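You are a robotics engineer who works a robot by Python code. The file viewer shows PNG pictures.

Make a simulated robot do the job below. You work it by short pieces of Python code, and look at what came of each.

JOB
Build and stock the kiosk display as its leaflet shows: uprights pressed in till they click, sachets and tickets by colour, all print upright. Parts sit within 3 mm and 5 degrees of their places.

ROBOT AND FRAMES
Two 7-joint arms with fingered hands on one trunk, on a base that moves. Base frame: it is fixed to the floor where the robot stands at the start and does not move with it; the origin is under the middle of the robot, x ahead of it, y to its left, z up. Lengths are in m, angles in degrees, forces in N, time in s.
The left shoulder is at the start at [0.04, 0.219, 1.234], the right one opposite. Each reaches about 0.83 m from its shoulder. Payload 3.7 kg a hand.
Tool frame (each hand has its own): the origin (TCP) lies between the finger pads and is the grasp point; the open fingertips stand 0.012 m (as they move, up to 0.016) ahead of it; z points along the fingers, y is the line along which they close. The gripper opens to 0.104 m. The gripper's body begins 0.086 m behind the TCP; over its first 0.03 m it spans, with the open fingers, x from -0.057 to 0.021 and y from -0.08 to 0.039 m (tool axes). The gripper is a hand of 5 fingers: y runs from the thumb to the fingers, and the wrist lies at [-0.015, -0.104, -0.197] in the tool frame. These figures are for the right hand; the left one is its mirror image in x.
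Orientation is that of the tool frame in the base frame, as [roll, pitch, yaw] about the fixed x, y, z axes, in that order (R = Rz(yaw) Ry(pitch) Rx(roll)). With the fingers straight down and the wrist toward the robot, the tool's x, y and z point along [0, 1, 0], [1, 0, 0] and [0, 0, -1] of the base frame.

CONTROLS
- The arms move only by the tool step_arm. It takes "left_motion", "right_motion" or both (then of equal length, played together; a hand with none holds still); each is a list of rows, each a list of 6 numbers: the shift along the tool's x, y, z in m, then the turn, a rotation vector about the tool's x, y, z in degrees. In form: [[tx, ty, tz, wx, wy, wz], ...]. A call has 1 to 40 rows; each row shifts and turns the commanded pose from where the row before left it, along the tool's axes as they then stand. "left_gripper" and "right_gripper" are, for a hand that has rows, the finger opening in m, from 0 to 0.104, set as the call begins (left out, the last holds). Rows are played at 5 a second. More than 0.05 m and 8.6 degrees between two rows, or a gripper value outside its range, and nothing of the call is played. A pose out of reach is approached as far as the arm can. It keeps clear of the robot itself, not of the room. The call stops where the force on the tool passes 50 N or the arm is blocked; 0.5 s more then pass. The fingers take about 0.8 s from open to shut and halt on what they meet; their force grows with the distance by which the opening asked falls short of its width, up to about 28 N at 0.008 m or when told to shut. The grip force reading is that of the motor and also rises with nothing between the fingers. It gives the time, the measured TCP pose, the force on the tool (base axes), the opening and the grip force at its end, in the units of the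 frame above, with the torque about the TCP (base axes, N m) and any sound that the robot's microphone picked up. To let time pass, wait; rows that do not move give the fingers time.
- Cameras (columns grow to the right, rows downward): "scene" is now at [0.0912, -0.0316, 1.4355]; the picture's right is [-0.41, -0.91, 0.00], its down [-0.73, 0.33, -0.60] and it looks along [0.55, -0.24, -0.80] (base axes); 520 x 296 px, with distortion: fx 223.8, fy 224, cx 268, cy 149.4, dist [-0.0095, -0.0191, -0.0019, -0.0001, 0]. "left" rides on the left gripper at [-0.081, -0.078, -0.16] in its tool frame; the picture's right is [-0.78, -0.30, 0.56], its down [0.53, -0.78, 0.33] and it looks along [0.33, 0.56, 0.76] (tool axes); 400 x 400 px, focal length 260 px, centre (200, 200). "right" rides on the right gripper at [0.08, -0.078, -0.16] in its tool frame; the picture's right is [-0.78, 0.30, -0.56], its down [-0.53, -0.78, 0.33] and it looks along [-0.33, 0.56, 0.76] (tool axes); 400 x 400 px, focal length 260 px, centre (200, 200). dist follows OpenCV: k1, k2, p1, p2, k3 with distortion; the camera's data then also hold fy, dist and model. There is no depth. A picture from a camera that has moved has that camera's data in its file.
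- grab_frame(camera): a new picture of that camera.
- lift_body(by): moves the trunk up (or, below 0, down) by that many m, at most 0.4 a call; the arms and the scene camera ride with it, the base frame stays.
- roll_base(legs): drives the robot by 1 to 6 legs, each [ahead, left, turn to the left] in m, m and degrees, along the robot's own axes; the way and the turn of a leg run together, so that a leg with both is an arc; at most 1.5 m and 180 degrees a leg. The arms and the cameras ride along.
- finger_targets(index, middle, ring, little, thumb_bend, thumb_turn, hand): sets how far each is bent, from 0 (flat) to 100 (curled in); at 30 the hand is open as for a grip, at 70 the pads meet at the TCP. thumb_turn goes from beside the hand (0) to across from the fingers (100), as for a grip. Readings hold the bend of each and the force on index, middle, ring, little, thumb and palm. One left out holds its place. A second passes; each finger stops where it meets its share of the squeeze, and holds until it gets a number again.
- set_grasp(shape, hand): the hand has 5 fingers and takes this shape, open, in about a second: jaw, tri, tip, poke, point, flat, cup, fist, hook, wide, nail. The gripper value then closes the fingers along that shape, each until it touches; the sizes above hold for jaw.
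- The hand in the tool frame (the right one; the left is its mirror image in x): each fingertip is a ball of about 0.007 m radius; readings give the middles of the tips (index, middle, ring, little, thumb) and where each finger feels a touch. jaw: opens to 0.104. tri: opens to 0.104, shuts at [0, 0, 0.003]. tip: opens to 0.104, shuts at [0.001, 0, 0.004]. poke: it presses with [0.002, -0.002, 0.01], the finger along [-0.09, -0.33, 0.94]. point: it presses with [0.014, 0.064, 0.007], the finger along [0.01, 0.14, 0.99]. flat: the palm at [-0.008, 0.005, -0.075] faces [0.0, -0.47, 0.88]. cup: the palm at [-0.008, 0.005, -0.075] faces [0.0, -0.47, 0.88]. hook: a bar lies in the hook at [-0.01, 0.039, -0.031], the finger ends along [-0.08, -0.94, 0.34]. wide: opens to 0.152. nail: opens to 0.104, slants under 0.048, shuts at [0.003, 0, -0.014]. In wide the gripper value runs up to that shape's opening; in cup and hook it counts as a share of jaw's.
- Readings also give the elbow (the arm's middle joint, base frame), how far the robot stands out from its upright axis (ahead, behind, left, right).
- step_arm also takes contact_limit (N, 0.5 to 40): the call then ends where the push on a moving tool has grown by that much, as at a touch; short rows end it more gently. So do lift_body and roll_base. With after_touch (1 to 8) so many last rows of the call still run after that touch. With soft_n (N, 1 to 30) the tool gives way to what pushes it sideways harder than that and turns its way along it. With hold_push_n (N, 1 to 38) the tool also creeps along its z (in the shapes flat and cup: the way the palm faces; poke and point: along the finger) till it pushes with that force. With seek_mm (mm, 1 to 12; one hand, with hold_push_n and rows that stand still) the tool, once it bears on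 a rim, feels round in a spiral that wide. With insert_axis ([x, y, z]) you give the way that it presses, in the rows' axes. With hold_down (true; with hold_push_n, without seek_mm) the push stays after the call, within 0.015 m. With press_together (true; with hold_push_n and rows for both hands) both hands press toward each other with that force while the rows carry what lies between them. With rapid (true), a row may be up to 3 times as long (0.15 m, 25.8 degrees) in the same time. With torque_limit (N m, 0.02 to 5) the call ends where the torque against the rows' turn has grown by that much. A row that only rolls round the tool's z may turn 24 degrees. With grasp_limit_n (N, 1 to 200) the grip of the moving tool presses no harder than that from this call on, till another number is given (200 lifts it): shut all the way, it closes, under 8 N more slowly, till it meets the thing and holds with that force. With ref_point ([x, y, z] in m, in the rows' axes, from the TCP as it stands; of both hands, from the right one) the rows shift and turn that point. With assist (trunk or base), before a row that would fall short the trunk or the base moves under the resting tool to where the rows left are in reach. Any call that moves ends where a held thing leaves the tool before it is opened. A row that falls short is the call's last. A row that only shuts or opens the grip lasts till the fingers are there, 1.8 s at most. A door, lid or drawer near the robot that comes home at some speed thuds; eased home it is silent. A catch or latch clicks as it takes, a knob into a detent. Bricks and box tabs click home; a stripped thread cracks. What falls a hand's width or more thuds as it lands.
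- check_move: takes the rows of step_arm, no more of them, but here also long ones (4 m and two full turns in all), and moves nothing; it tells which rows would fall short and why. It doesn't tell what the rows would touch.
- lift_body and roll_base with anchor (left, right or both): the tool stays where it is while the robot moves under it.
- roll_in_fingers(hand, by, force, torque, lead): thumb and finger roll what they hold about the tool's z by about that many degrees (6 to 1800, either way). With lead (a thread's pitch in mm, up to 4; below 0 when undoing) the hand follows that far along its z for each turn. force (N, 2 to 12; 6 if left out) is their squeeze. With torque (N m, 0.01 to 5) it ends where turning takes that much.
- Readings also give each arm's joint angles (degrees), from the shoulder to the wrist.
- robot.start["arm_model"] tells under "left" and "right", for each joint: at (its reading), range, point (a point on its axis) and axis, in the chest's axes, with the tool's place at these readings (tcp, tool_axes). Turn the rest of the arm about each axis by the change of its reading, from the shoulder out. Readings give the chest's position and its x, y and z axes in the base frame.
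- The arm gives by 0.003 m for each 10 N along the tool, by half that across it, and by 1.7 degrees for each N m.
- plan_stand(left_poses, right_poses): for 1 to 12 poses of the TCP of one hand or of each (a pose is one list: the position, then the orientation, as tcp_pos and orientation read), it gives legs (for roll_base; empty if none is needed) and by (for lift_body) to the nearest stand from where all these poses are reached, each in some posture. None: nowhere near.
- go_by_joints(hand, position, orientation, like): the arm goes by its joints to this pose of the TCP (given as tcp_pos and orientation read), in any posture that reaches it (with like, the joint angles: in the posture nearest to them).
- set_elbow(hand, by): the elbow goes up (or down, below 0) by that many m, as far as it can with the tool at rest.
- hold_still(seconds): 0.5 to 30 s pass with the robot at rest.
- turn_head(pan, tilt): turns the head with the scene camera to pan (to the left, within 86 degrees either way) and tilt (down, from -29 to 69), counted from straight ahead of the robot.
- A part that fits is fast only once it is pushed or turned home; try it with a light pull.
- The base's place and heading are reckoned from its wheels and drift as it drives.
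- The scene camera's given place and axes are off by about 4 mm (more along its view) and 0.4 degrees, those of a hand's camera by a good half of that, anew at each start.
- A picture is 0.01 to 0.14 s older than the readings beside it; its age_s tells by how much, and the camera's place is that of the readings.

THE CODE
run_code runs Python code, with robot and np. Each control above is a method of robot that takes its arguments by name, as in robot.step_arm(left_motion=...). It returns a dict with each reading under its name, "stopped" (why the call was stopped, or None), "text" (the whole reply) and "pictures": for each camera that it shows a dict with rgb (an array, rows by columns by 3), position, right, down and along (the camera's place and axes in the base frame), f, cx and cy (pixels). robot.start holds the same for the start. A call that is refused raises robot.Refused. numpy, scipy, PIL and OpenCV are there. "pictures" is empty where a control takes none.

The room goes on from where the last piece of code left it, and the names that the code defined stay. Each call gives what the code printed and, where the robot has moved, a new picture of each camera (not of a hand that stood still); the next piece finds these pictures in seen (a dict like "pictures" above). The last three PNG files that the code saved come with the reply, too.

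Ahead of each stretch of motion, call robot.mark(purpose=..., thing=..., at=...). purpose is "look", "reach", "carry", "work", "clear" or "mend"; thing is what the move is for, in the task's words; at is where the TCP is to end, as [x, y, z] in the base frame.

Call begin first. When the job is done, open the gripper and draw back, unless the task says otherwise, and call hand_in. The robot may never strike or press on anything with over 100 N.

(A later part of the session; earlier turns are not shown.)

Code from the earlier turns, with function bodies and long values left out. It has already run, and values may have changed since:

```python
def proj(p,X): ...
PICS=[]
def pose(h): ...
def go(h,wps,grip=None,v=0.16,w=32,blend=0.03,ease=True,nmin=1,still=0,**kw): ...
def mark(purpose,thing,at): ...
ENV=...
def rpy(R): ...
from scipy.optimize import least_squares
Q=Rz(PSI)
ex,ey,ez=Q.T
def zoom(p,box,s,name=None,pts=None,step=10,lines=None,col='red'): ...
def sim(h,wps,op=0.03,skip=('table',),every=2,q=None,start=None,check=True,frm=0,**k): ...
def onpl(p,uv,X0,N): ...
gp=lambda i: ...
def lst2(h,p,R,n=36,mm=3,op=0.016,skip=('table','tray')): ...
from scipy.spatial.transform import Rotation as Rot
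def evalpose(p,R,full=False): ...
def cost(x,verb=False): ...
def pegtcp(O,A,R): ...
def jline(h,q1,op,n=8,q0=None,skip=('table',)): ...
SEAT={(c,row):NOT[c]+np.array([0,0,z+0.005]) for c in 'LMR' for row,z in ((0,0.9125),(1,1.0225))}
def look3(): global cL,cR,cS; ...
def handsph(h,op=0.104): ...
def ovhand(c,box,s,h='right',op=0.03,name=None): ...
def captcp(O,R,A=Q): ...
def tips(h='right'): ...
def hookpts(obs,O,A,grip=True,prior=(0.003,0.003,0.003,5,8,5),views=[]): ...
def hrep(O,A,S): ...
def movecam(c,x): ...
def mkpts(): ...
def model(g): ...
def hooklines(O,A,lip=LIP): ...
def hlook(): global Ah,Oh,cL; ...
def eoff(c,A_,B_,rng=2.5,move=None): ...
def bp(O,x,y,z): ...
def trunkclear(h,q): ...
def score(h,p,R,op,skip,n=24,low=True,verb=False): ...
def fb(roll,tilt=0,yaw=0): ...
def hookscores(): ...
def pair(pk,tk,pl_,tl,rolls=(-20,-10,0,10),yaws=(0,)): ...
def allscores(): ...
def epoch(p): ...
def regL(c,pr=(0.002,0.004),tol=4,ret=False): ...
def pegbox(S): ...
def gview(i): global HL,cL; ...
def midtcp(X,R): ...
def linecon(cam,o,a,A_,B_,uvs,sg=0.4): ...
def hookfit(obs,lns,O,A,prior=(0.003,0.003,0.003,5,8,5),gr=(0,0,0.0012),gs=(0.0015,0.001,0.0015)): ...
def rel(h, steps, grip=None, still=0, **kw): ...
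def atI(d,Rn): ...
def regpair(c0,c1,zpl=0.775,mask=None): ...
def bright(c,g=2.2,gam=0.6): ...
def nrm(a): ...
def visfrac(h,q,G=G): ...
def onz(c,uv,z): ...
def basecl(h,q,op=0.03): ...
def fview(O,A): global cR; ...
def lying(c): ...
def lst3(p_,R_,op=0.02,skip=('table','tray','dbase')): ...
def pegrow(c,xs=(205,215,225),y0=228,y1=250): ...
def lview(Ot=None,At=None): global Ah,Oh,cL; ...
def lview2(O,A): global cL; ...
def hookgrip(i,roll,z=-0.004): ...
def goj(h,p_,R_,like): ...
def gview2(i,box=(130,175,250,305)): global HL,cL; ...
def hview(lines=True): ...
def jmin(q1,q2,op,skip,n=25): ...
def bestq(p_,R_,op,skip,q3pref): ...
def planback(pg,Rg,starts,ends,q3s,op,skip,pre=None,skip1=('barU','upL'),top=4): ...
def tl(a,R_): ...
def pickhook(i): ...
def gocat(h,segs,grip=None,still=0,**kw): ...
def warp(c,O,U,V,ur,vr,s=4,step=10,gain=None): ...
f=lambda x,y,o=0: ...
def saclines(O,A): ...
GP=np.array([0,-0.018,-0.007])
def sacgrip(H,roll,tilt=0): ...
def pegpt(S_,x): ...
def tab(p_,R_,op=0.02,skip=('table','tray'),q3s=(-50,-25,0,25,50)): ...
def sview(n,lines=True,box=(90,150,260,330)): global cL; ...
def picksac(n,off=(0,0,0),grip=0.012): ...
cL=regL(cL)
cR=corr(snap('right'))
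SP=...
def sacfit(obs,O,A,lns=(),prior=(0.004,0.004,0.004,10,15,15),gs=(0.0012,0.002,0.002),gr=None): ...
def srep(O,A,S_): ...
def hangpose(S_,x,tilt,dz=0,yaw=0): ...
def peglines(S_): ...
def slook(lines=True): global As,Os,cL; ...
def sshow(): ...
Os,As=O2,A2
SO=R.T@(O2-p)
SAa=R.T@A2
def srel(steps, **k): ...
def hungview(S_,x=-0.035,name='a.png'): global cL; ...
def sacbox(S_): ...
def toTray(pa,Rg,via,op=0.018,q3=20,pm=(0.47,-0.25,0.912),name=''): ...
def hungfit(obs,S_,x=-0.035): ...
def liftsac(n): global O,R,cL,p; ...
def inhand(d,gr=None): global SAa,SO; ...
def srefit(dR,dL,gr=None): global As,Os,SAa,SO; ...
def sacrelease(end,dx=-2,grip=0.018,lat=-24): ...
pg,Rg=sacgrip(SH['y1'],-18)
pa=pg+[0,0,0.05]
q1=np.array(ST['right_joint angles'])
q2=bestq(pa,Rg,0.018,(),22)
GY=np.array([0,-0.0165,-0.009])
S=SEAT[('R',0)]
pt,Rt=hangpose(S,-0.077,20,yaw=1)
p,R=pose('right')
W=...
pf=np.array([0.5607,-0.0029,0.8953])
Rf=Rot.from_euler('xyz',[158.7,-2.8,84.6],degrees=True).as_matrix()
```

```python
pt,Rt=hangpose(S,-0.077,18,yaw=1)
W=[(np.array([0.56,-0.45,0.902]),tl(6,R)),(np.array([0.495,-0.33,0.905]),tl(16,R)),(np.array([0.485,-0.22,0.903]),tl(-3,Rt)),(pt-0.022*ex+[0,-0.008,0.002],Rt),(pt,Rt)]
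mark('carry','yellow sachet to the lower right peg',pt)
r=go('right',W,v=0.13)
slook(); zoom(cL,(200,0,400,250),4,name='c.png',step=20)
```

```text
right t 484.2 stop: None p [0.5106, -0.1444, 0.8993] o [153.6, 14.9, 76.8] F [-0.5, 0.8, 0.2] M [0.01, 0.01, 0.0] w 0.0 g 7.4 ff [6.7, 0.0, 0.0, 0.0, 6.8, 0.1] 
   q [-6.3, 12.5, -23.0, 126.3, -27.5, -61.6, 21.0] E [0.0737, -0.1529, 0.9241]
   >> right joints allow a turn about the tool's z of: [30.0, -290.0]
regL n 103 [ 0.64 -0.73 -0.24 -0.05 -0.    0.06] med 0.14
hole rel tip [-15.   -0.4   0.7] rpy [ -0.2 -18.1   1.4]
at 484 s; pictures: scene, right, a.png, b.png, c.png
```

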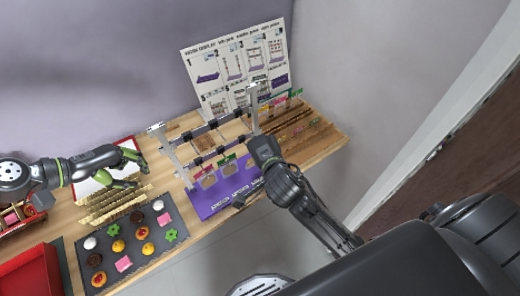

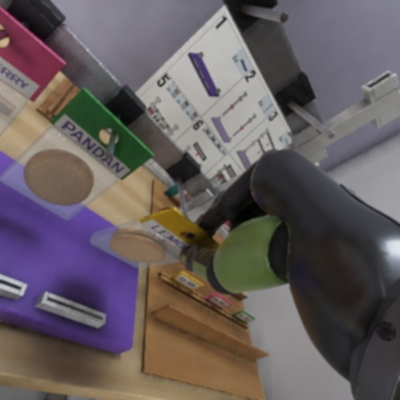

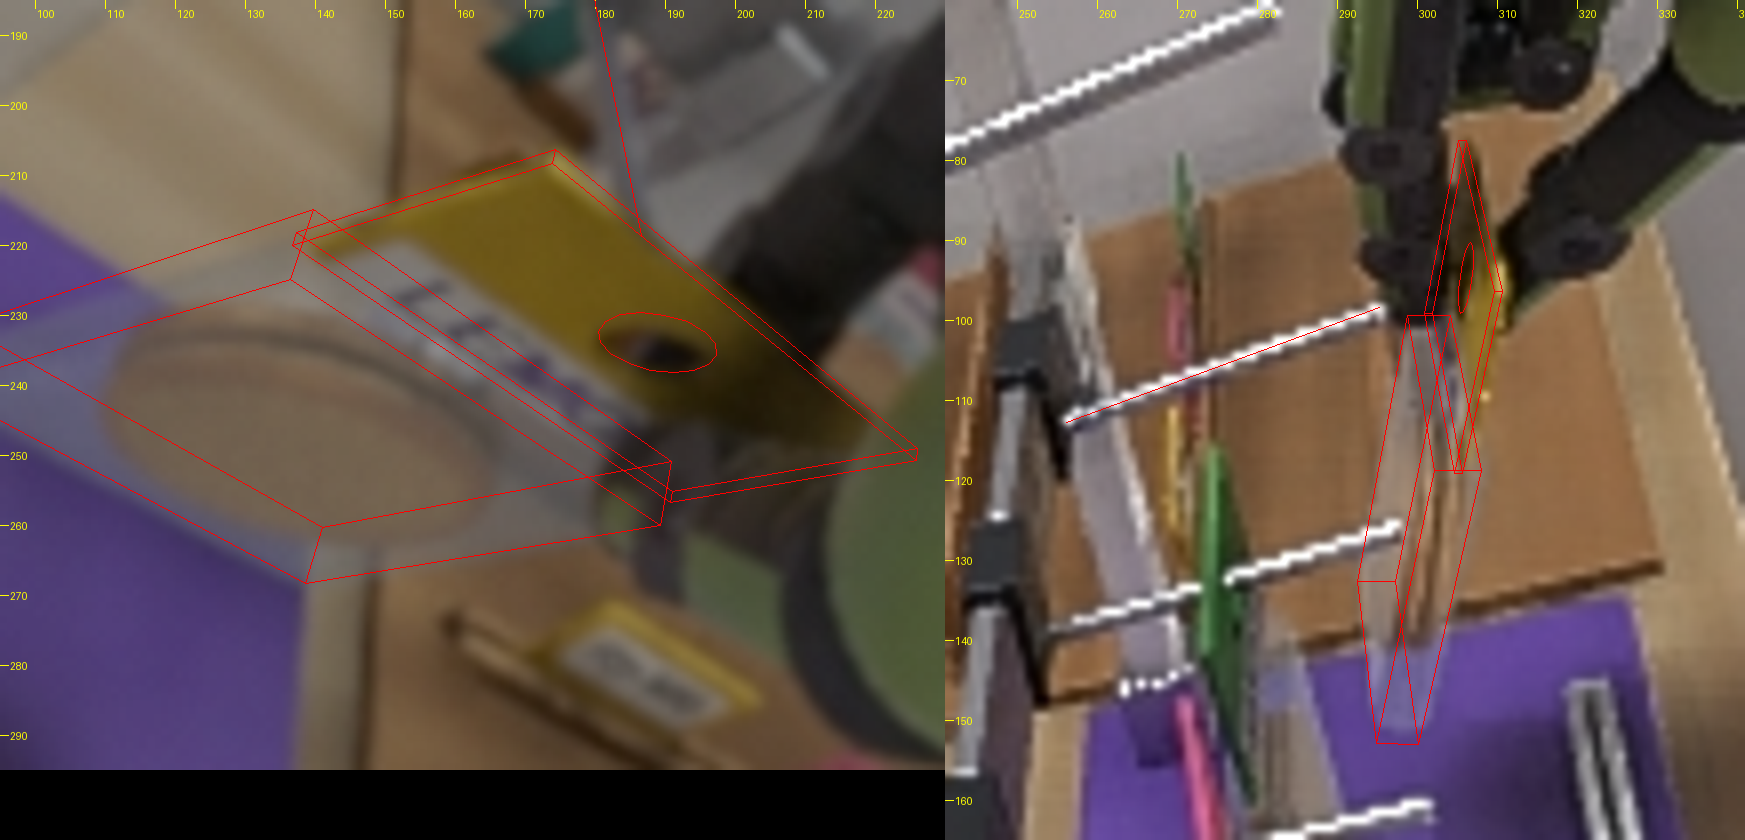

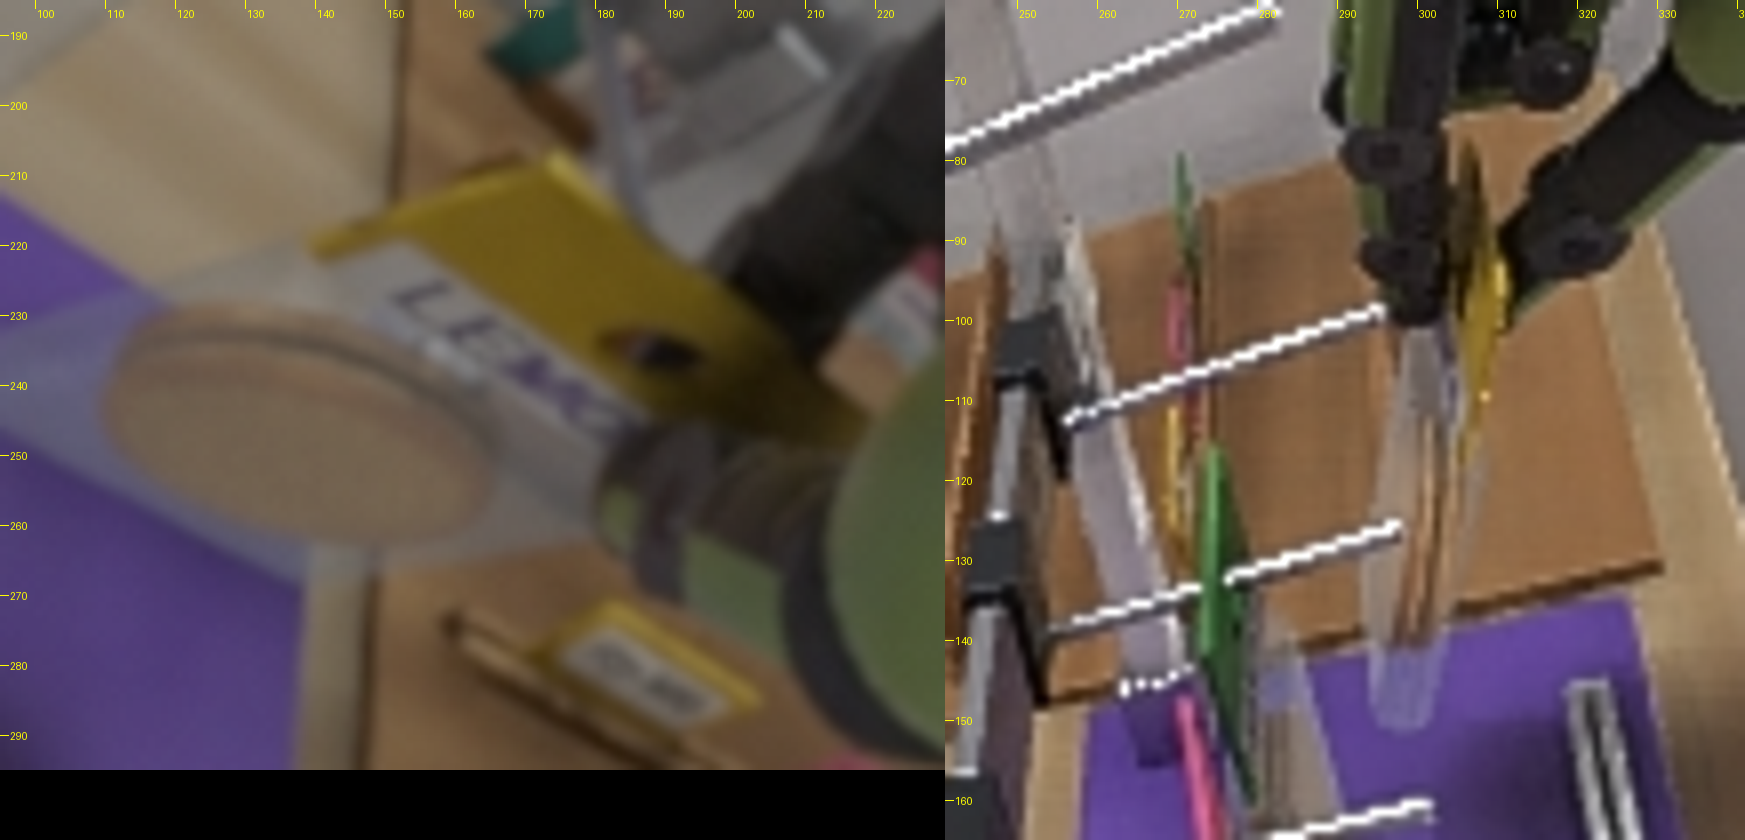

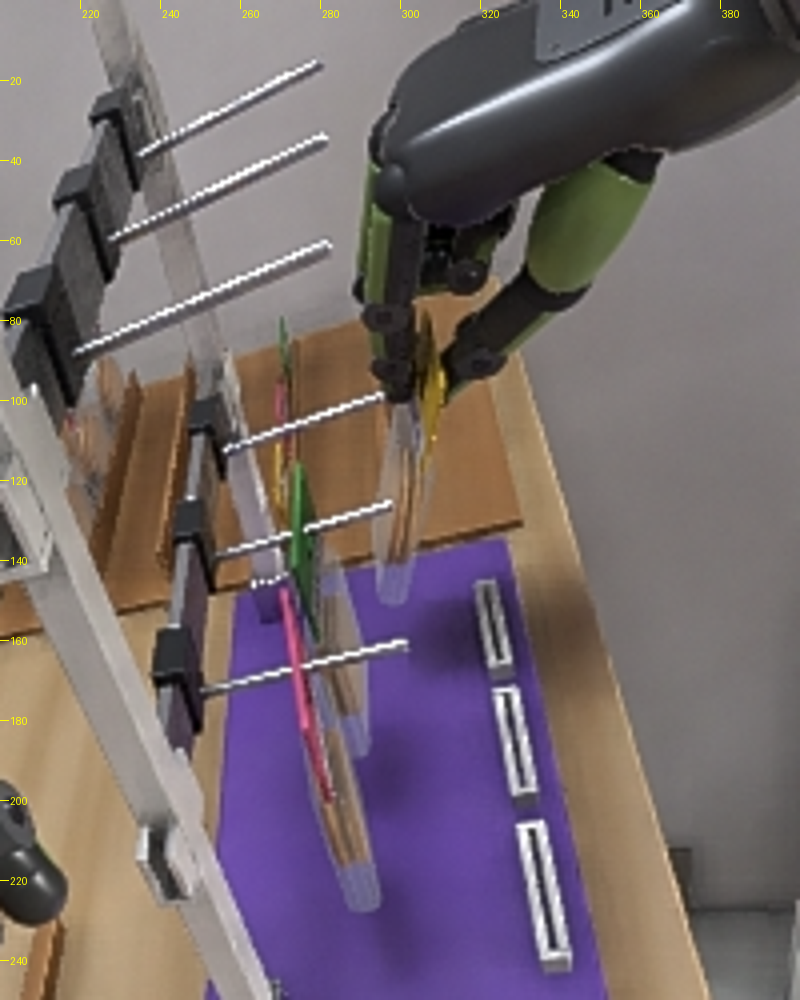

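```python
srefit({'TL':(174.7,207),'BL':(138.3,221),'H':(187.7,235),'pR':(138,269.5),'lTL':(152.5,219)},{'TL':(310.8,97),'TR':(306.3,77.5),'mBL':(305.7,118.7),'pM':(298.3,151.5)},gr=GY)
mark('carry','yellow sachet onto the lower right peg',hangpose(S,-0.056,16)[0])
r=srel([(-0.070,0,-0.3,17,0),(-0.056,0,-0.5,16.5,-1)],v=0.025,contact_limit=2)
slook(); zoom(cL,(200,0,400,250),4,name='c.png',step=20)
```

```text
fit mm [-0.5  0.3  0.4] deg [ 0.07  0.47 -0.08] sd [0.4 0.5 0.5] [0.54 0.62 0.73] rms 0.88 n 27
[-0.8  0.7 -3.1 -0.3  1.7  1.   0.1  0.3  0.7 -1.1 -0.4 -1.2 -0.3 -0.2  0.1  0.5  0.1  1.2 -0.7  0.2 -0.4]
hole rel tip [-15.6  -0.1   0.9] rpy [ -0.1 -17.6   1.4]
right t 486.0 stop: None p [0.5331, -0.1459, 0.8956] o [154.8, 14.7, 74.6] F [-0.3, 0.4, -0.3] M [0.01, -0.01, -0.03] w 0.0 g 7.4 ff [6.7, 0.1, 0.1, 0.0, 6.8, 0.0] 
   q [-0.3, 12.4, -25.1, 121.8, -27.8, -65.7, 24.1] E [0.1029, -0.1596, 0.923]
   >> right joints allow a turn about the tool's z of: [30.0, -280.0]
regL n 96 [ 0.58 -0.81 -0.11 -0.03 -0.01  0.06] med 0.21
hole rel tip [ 7.7 -0.7 -2.7] rpy [  0.3 -16.5  -1.3]
at 486 s; pictures: scene, right, a.png, b.png, c.png
```

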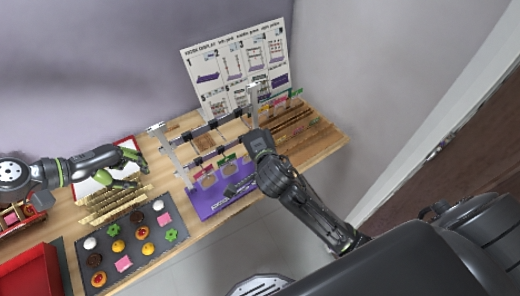

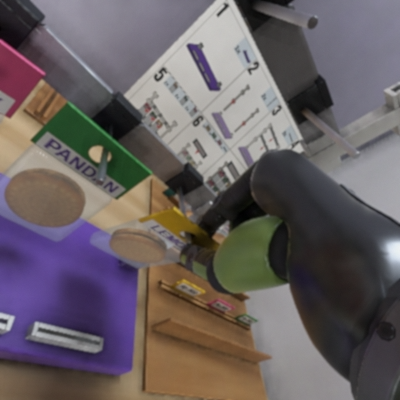

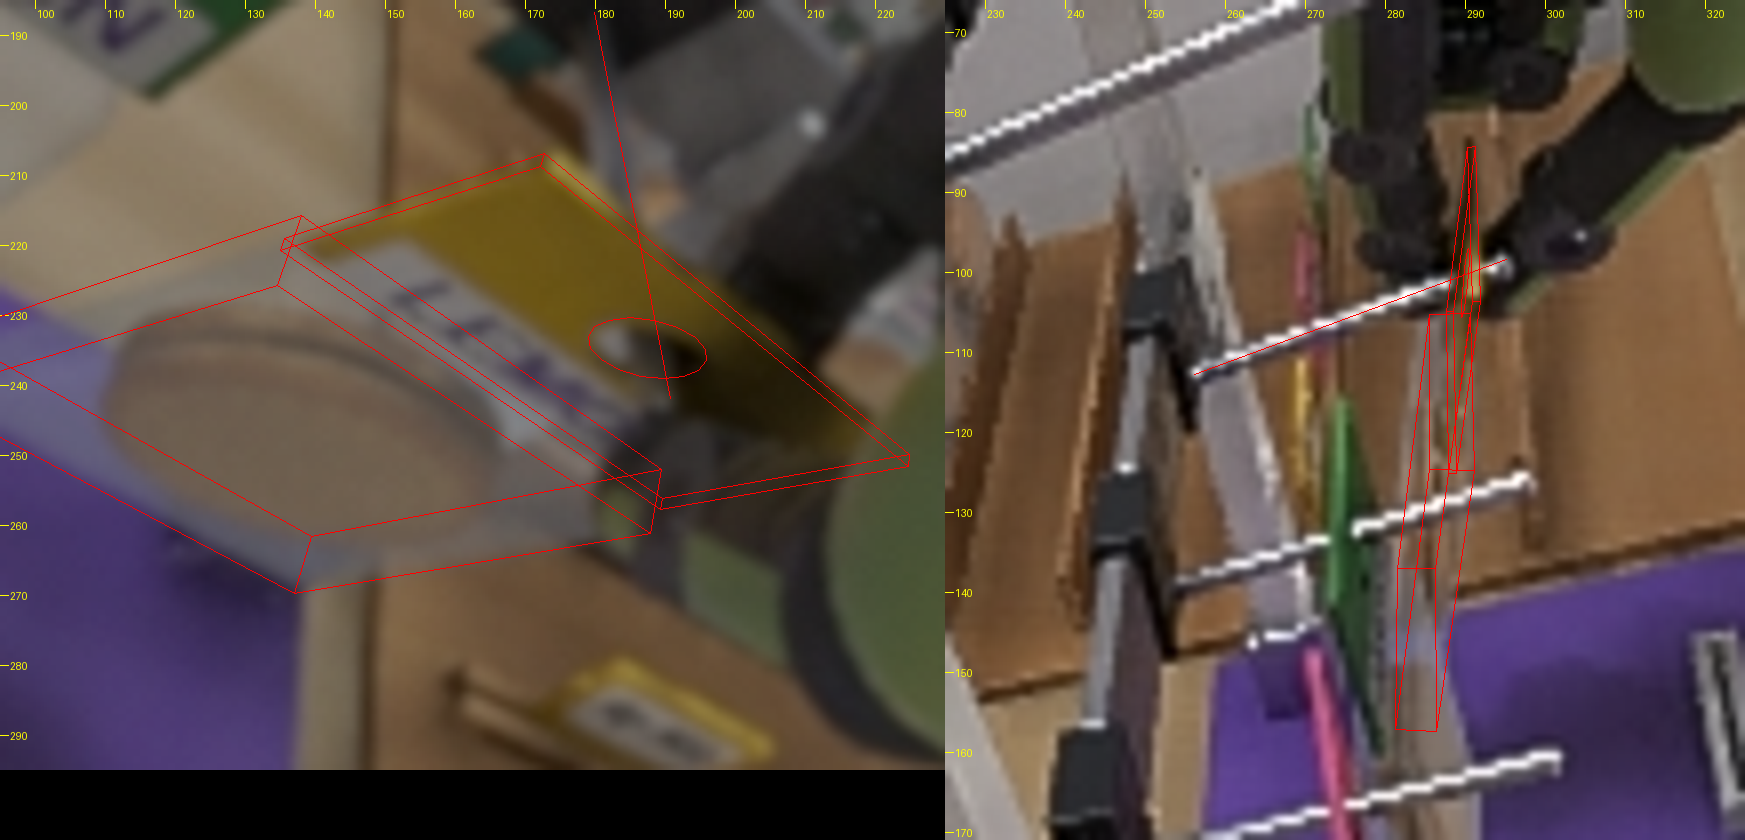

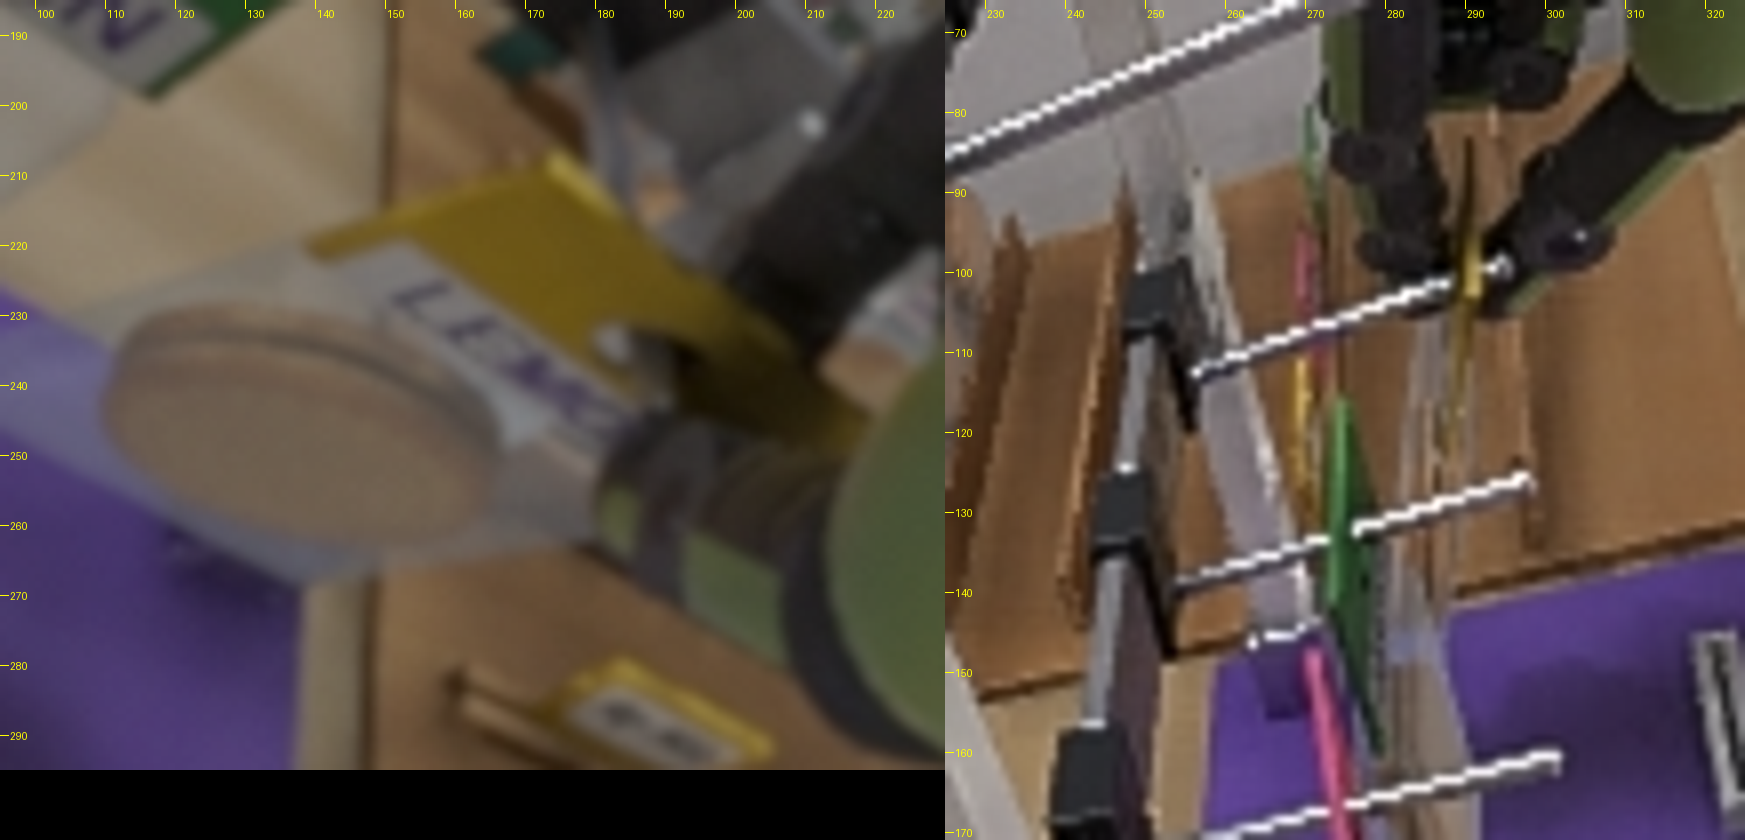

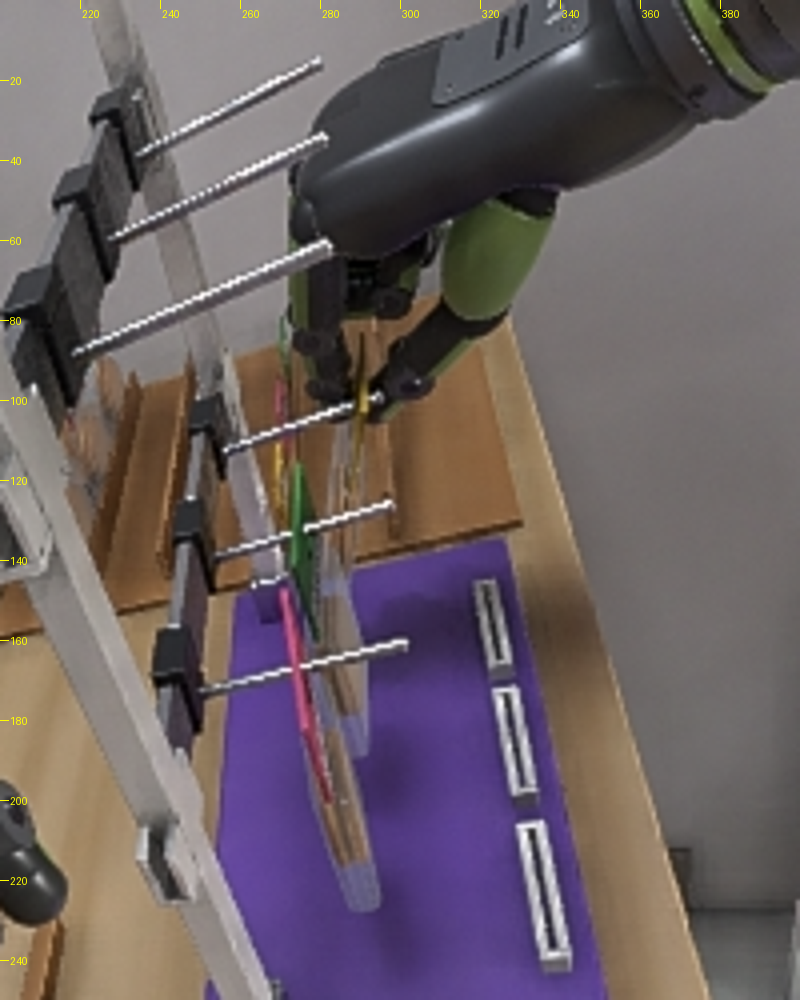

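```python
def jointfit(dR,pegR,dL,gr=None):
    global Os,As,SO,SAa
    T=tips(); mid=(T[0]+T[4])/2; gr=GP if gr is None else gr; P0,P1=pegpt(S,-0.005),pegpt(S,-0.0645)
    def f(x):
        o=Os+x[:3]; a=Rot.from_rotvec(x[3:6]).as_matrix()@As; c=dict(cR); c['position']=cR['position']+x[6:9]
        r=[(proj(c_,o+a@np.array(SP[n]))-uv)/(0.6 if n[0]!='p' else 1.5) for c_,d in ((c,dR),(cL,dL)) for n,uv in d.items()]
        r+=[linecon(c,np.zeros(3),np.eye(3),P0,P1,pegR),(a.T@(mid+x[6:9]-o)-gr)/np.array([.002,.002,.002]),x[:3]/0.004,x[3:6]/0.1,x[6:9]/0.0015]
        return np.concatenate(r)
    so=least_squares(f,np.zeros(9),loss='soft_l1',x_scale=0.001); x=so.x; print(so.fun[:-9].round(1),'cam shift',(x[6:9]@Q*1e3).round(1))
    Os=Os+x[:3]; As=Rot.from_rotvec(x[3:6]).as_matrix()@As; p,R=pose('right'); SO=R.T@(Os-p); SAa=R.T@As
    xx=((Os-S)@Q)[0]; print('x %.1f'%(xx*1e3),'hole rel axis (y,z)',((Os-pegpt(S,xx))@Q*1e3)[1:].round(1),'rpy',Rot.from_matrix(Q.T@As).as_euler('xyz',degrees=True).round(1))
jointfit({'TL':(174.7,207),'BL':(138.3,221),'H':(187.7,235),'pR':(138,269.5),'lTL':(152.5,219)},[(181.7,205),(188.3,241)],{'TL':(291,103),'TR':(290.5,83.5),'mBL':(288,124)},gr=GY)
mark('carry','yellow sachet along the lower right peg',hangpose(S,-0.0335,15)[0])
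r=srel([(-0.046,-0.6,-0.3,16,-1.5),(-0.038,-0.8,0,15.3,-2),(-0.0335,-2.6,0,15,-2)],v=0.03,contact_limit=2)
slook(); zoom(cL,(200,0,400,250),4,name='c.png',step=20)
```

```text
[-1.3  0.7 -3.2 -0.3  0.8  0.9 -0.3  0.4  0.4 -1.1 -0.4 -1.2 -0.5 -0.4 -0.  -0.3  0.1  0.8 -1.   0.9 -0.1] cam shift [-0.8 -0.8  1.1]
x -56.2 hole rel axis (y,z) [-2.9 -0.9] rpy [  0.5 -16.1  -1.3]
right t 487.4 stop: stopped in row 4 (right hand): the force on the tool changed by as much as was asked; the commanded pose now lies on the row's line, as far along as the tool got p [0.5412, -0.1442, 0.8947] o [154.8, 14.7, 74.6] F [-0.5, -0.9, 0.2] M [-0.01, -0.03, 0.01] w 0.0003 g 8.0 ff [6.7, 0.0, 0.1, 0.1, 7.1, 0.0] 
   q [1.2, 12.4, -26.0, 120.1, -27.8, -65.8, 25.0] E [0.1109, -0.1606, 0.9248]
   >> right joints allow a turn about the tool's z of: [40.0, -280.0]
   >> stopped in row 4 (right hand): the force on the tool changed by as much as was asked; the commanded pose now lies on the row's line, as far along as the tool got
regL n 103 [ 0.72 -0.74 -0.24 -0.05  0.    0.05] med 0.14
hole rel tip [16.3 -0.9 -2.5] rpy [  0.5 -16.1  -1.3]
at 487 s; pictures: scene, right, a.png, b.png, c.png
```

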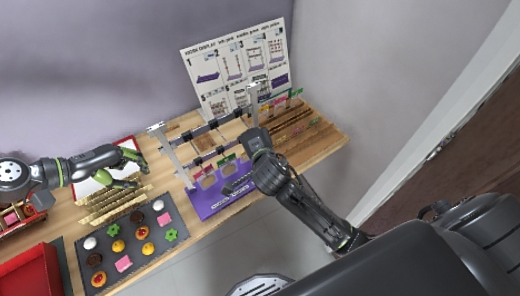

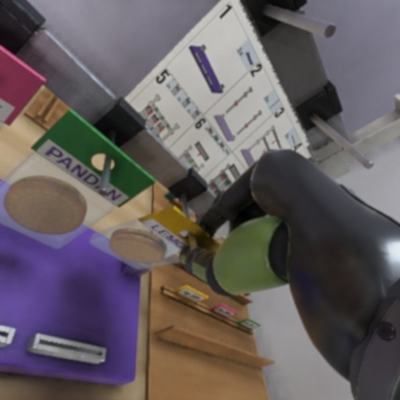

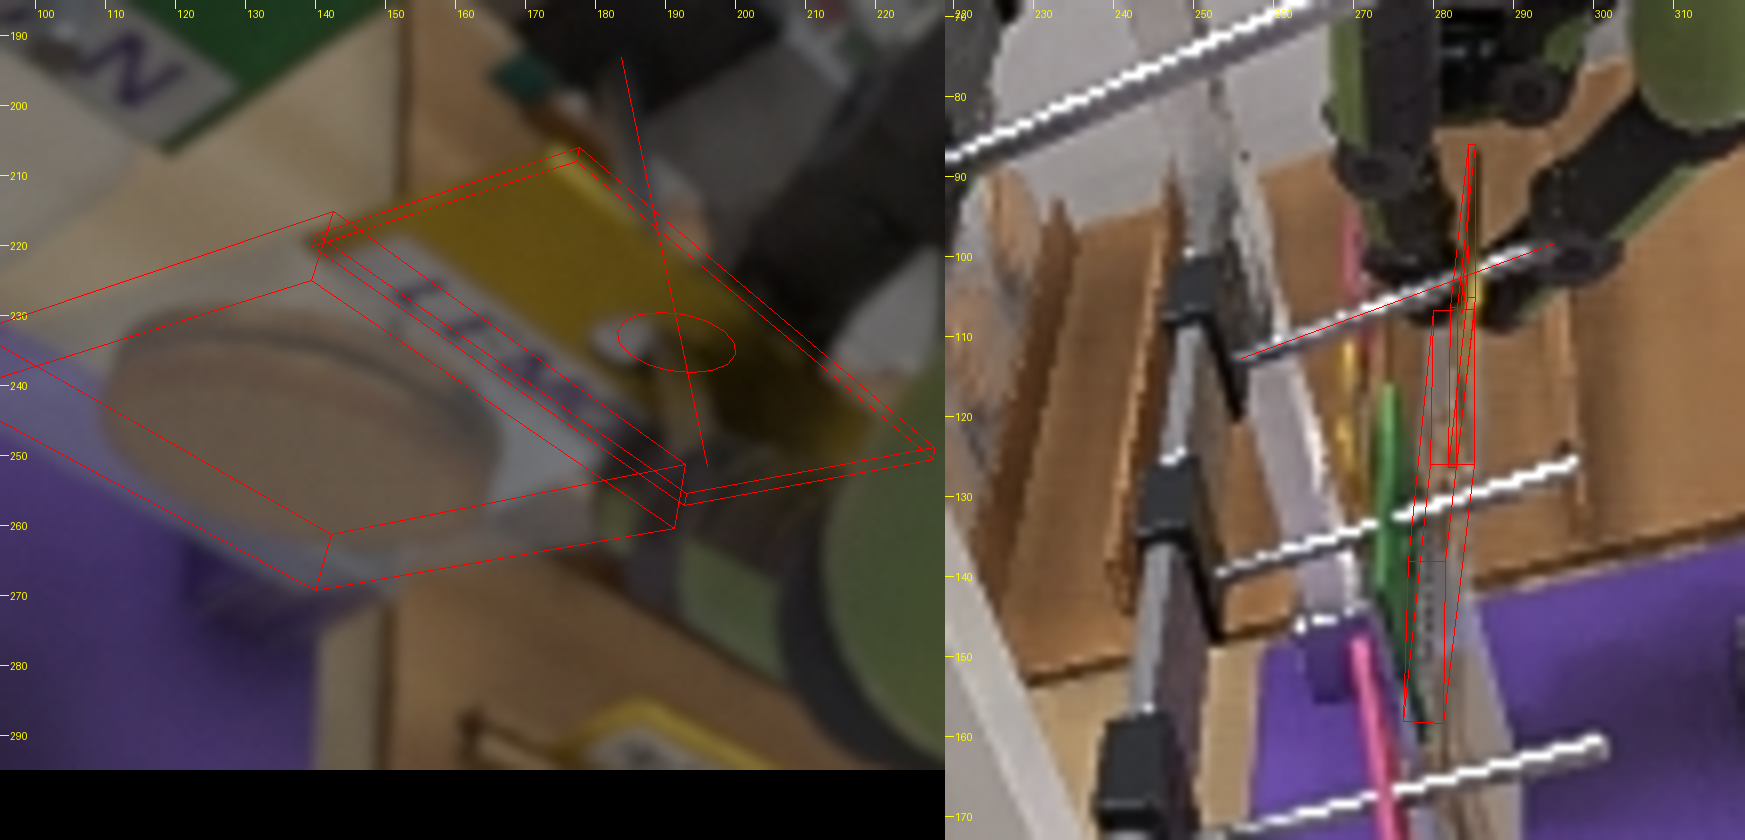

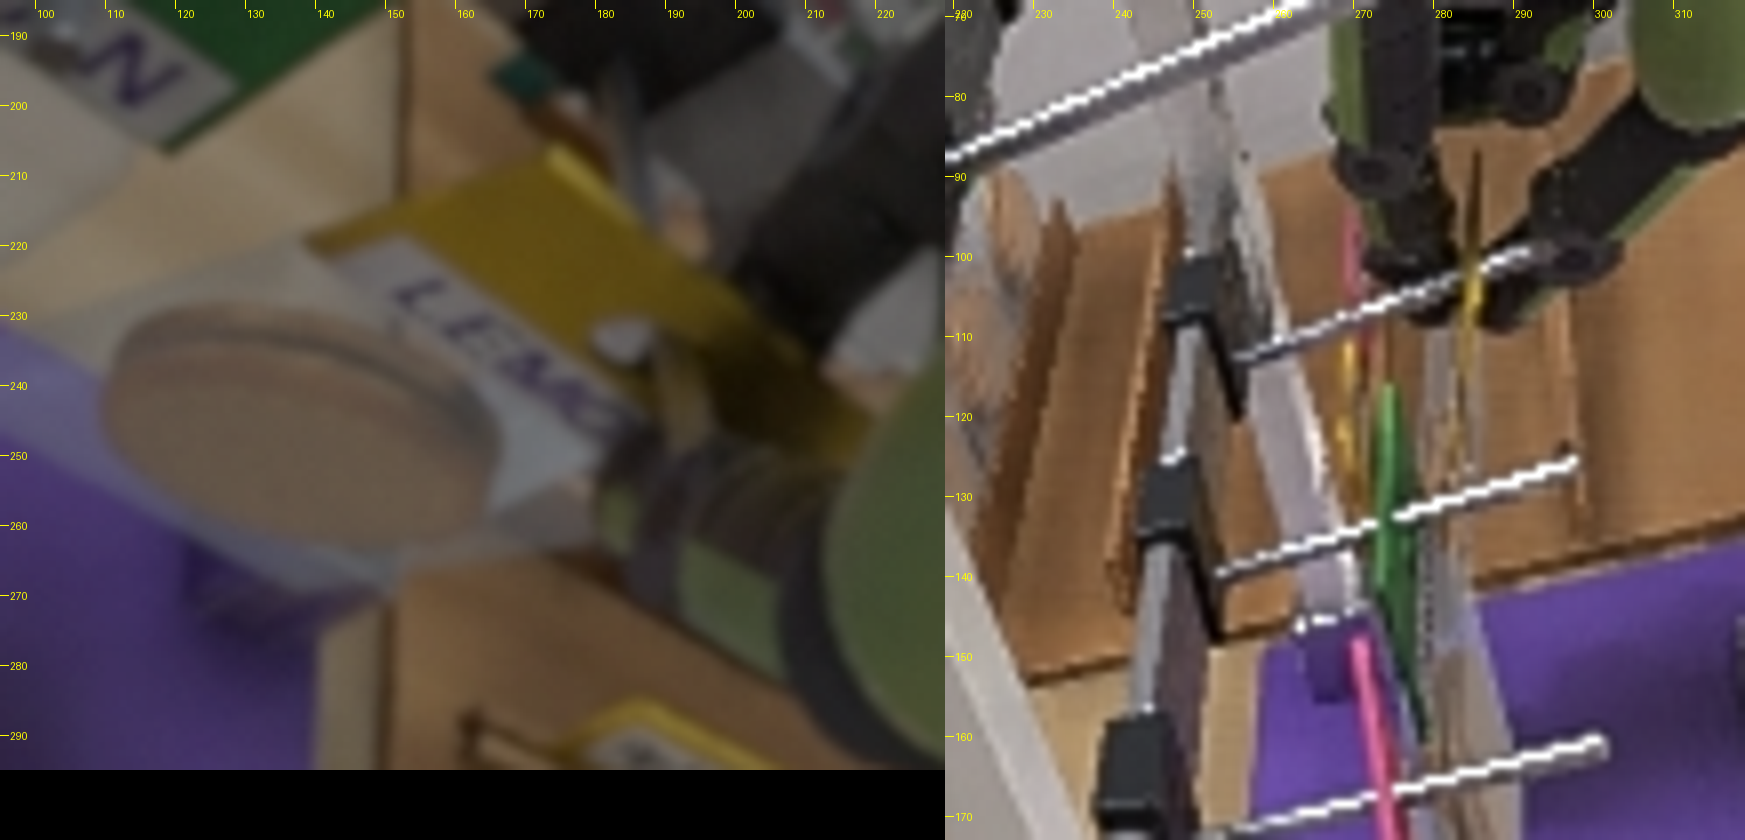

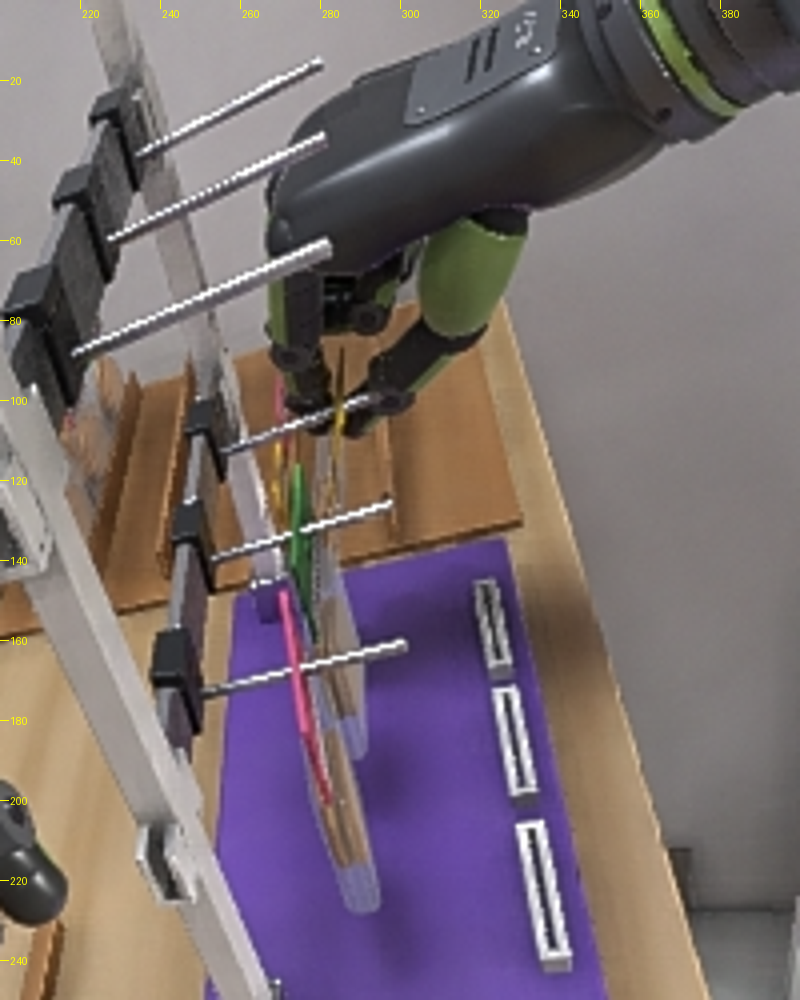

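```python
p,R=pose('right')
mark('carry','yellow sachet along the lower right peg',p+Q@np.array([0.0145,-0.003,-0.001]))
r=rel('right',[[-1.5,-2.8,0,0,0,2],[14.5,-2.8,-1.3,0,0,2]],piv=Os,v=0.02,contact_limit=2.5)
slook(); zoom(cL,(200,0,400,250),4,name='c.png',step=20)
```

```text
right t 489.2 stop: None p [0.5566, -0.1475, 0.8941] o [154.8, 15.1, 76.3] F [0.3, -1.1, 0.2] M [0.0, 0.04, 0.06] w 0.0003 g 7.3 ff [6.7, 0.1, 0.1, 0.1, 7.5, 0.0] 
   q [3.6, 13.1, -25.7, 117.6, -25.1, -64.1, 23.8] E [0.1252, -0.1688, 0.923]
   >> right joints allow a turn about the tool's z of: [40.0, -280.0]
regL n 103 [ 0.44 -0.62 -0.29 -0.09 -0.02  0.07] med 0.12
hole rel tip [31.4 -3.5 -3.2] rpy [  0.1 -16.    0.5]
at 489 s; pictures: scene, right, a.png, b.png, c.png
```

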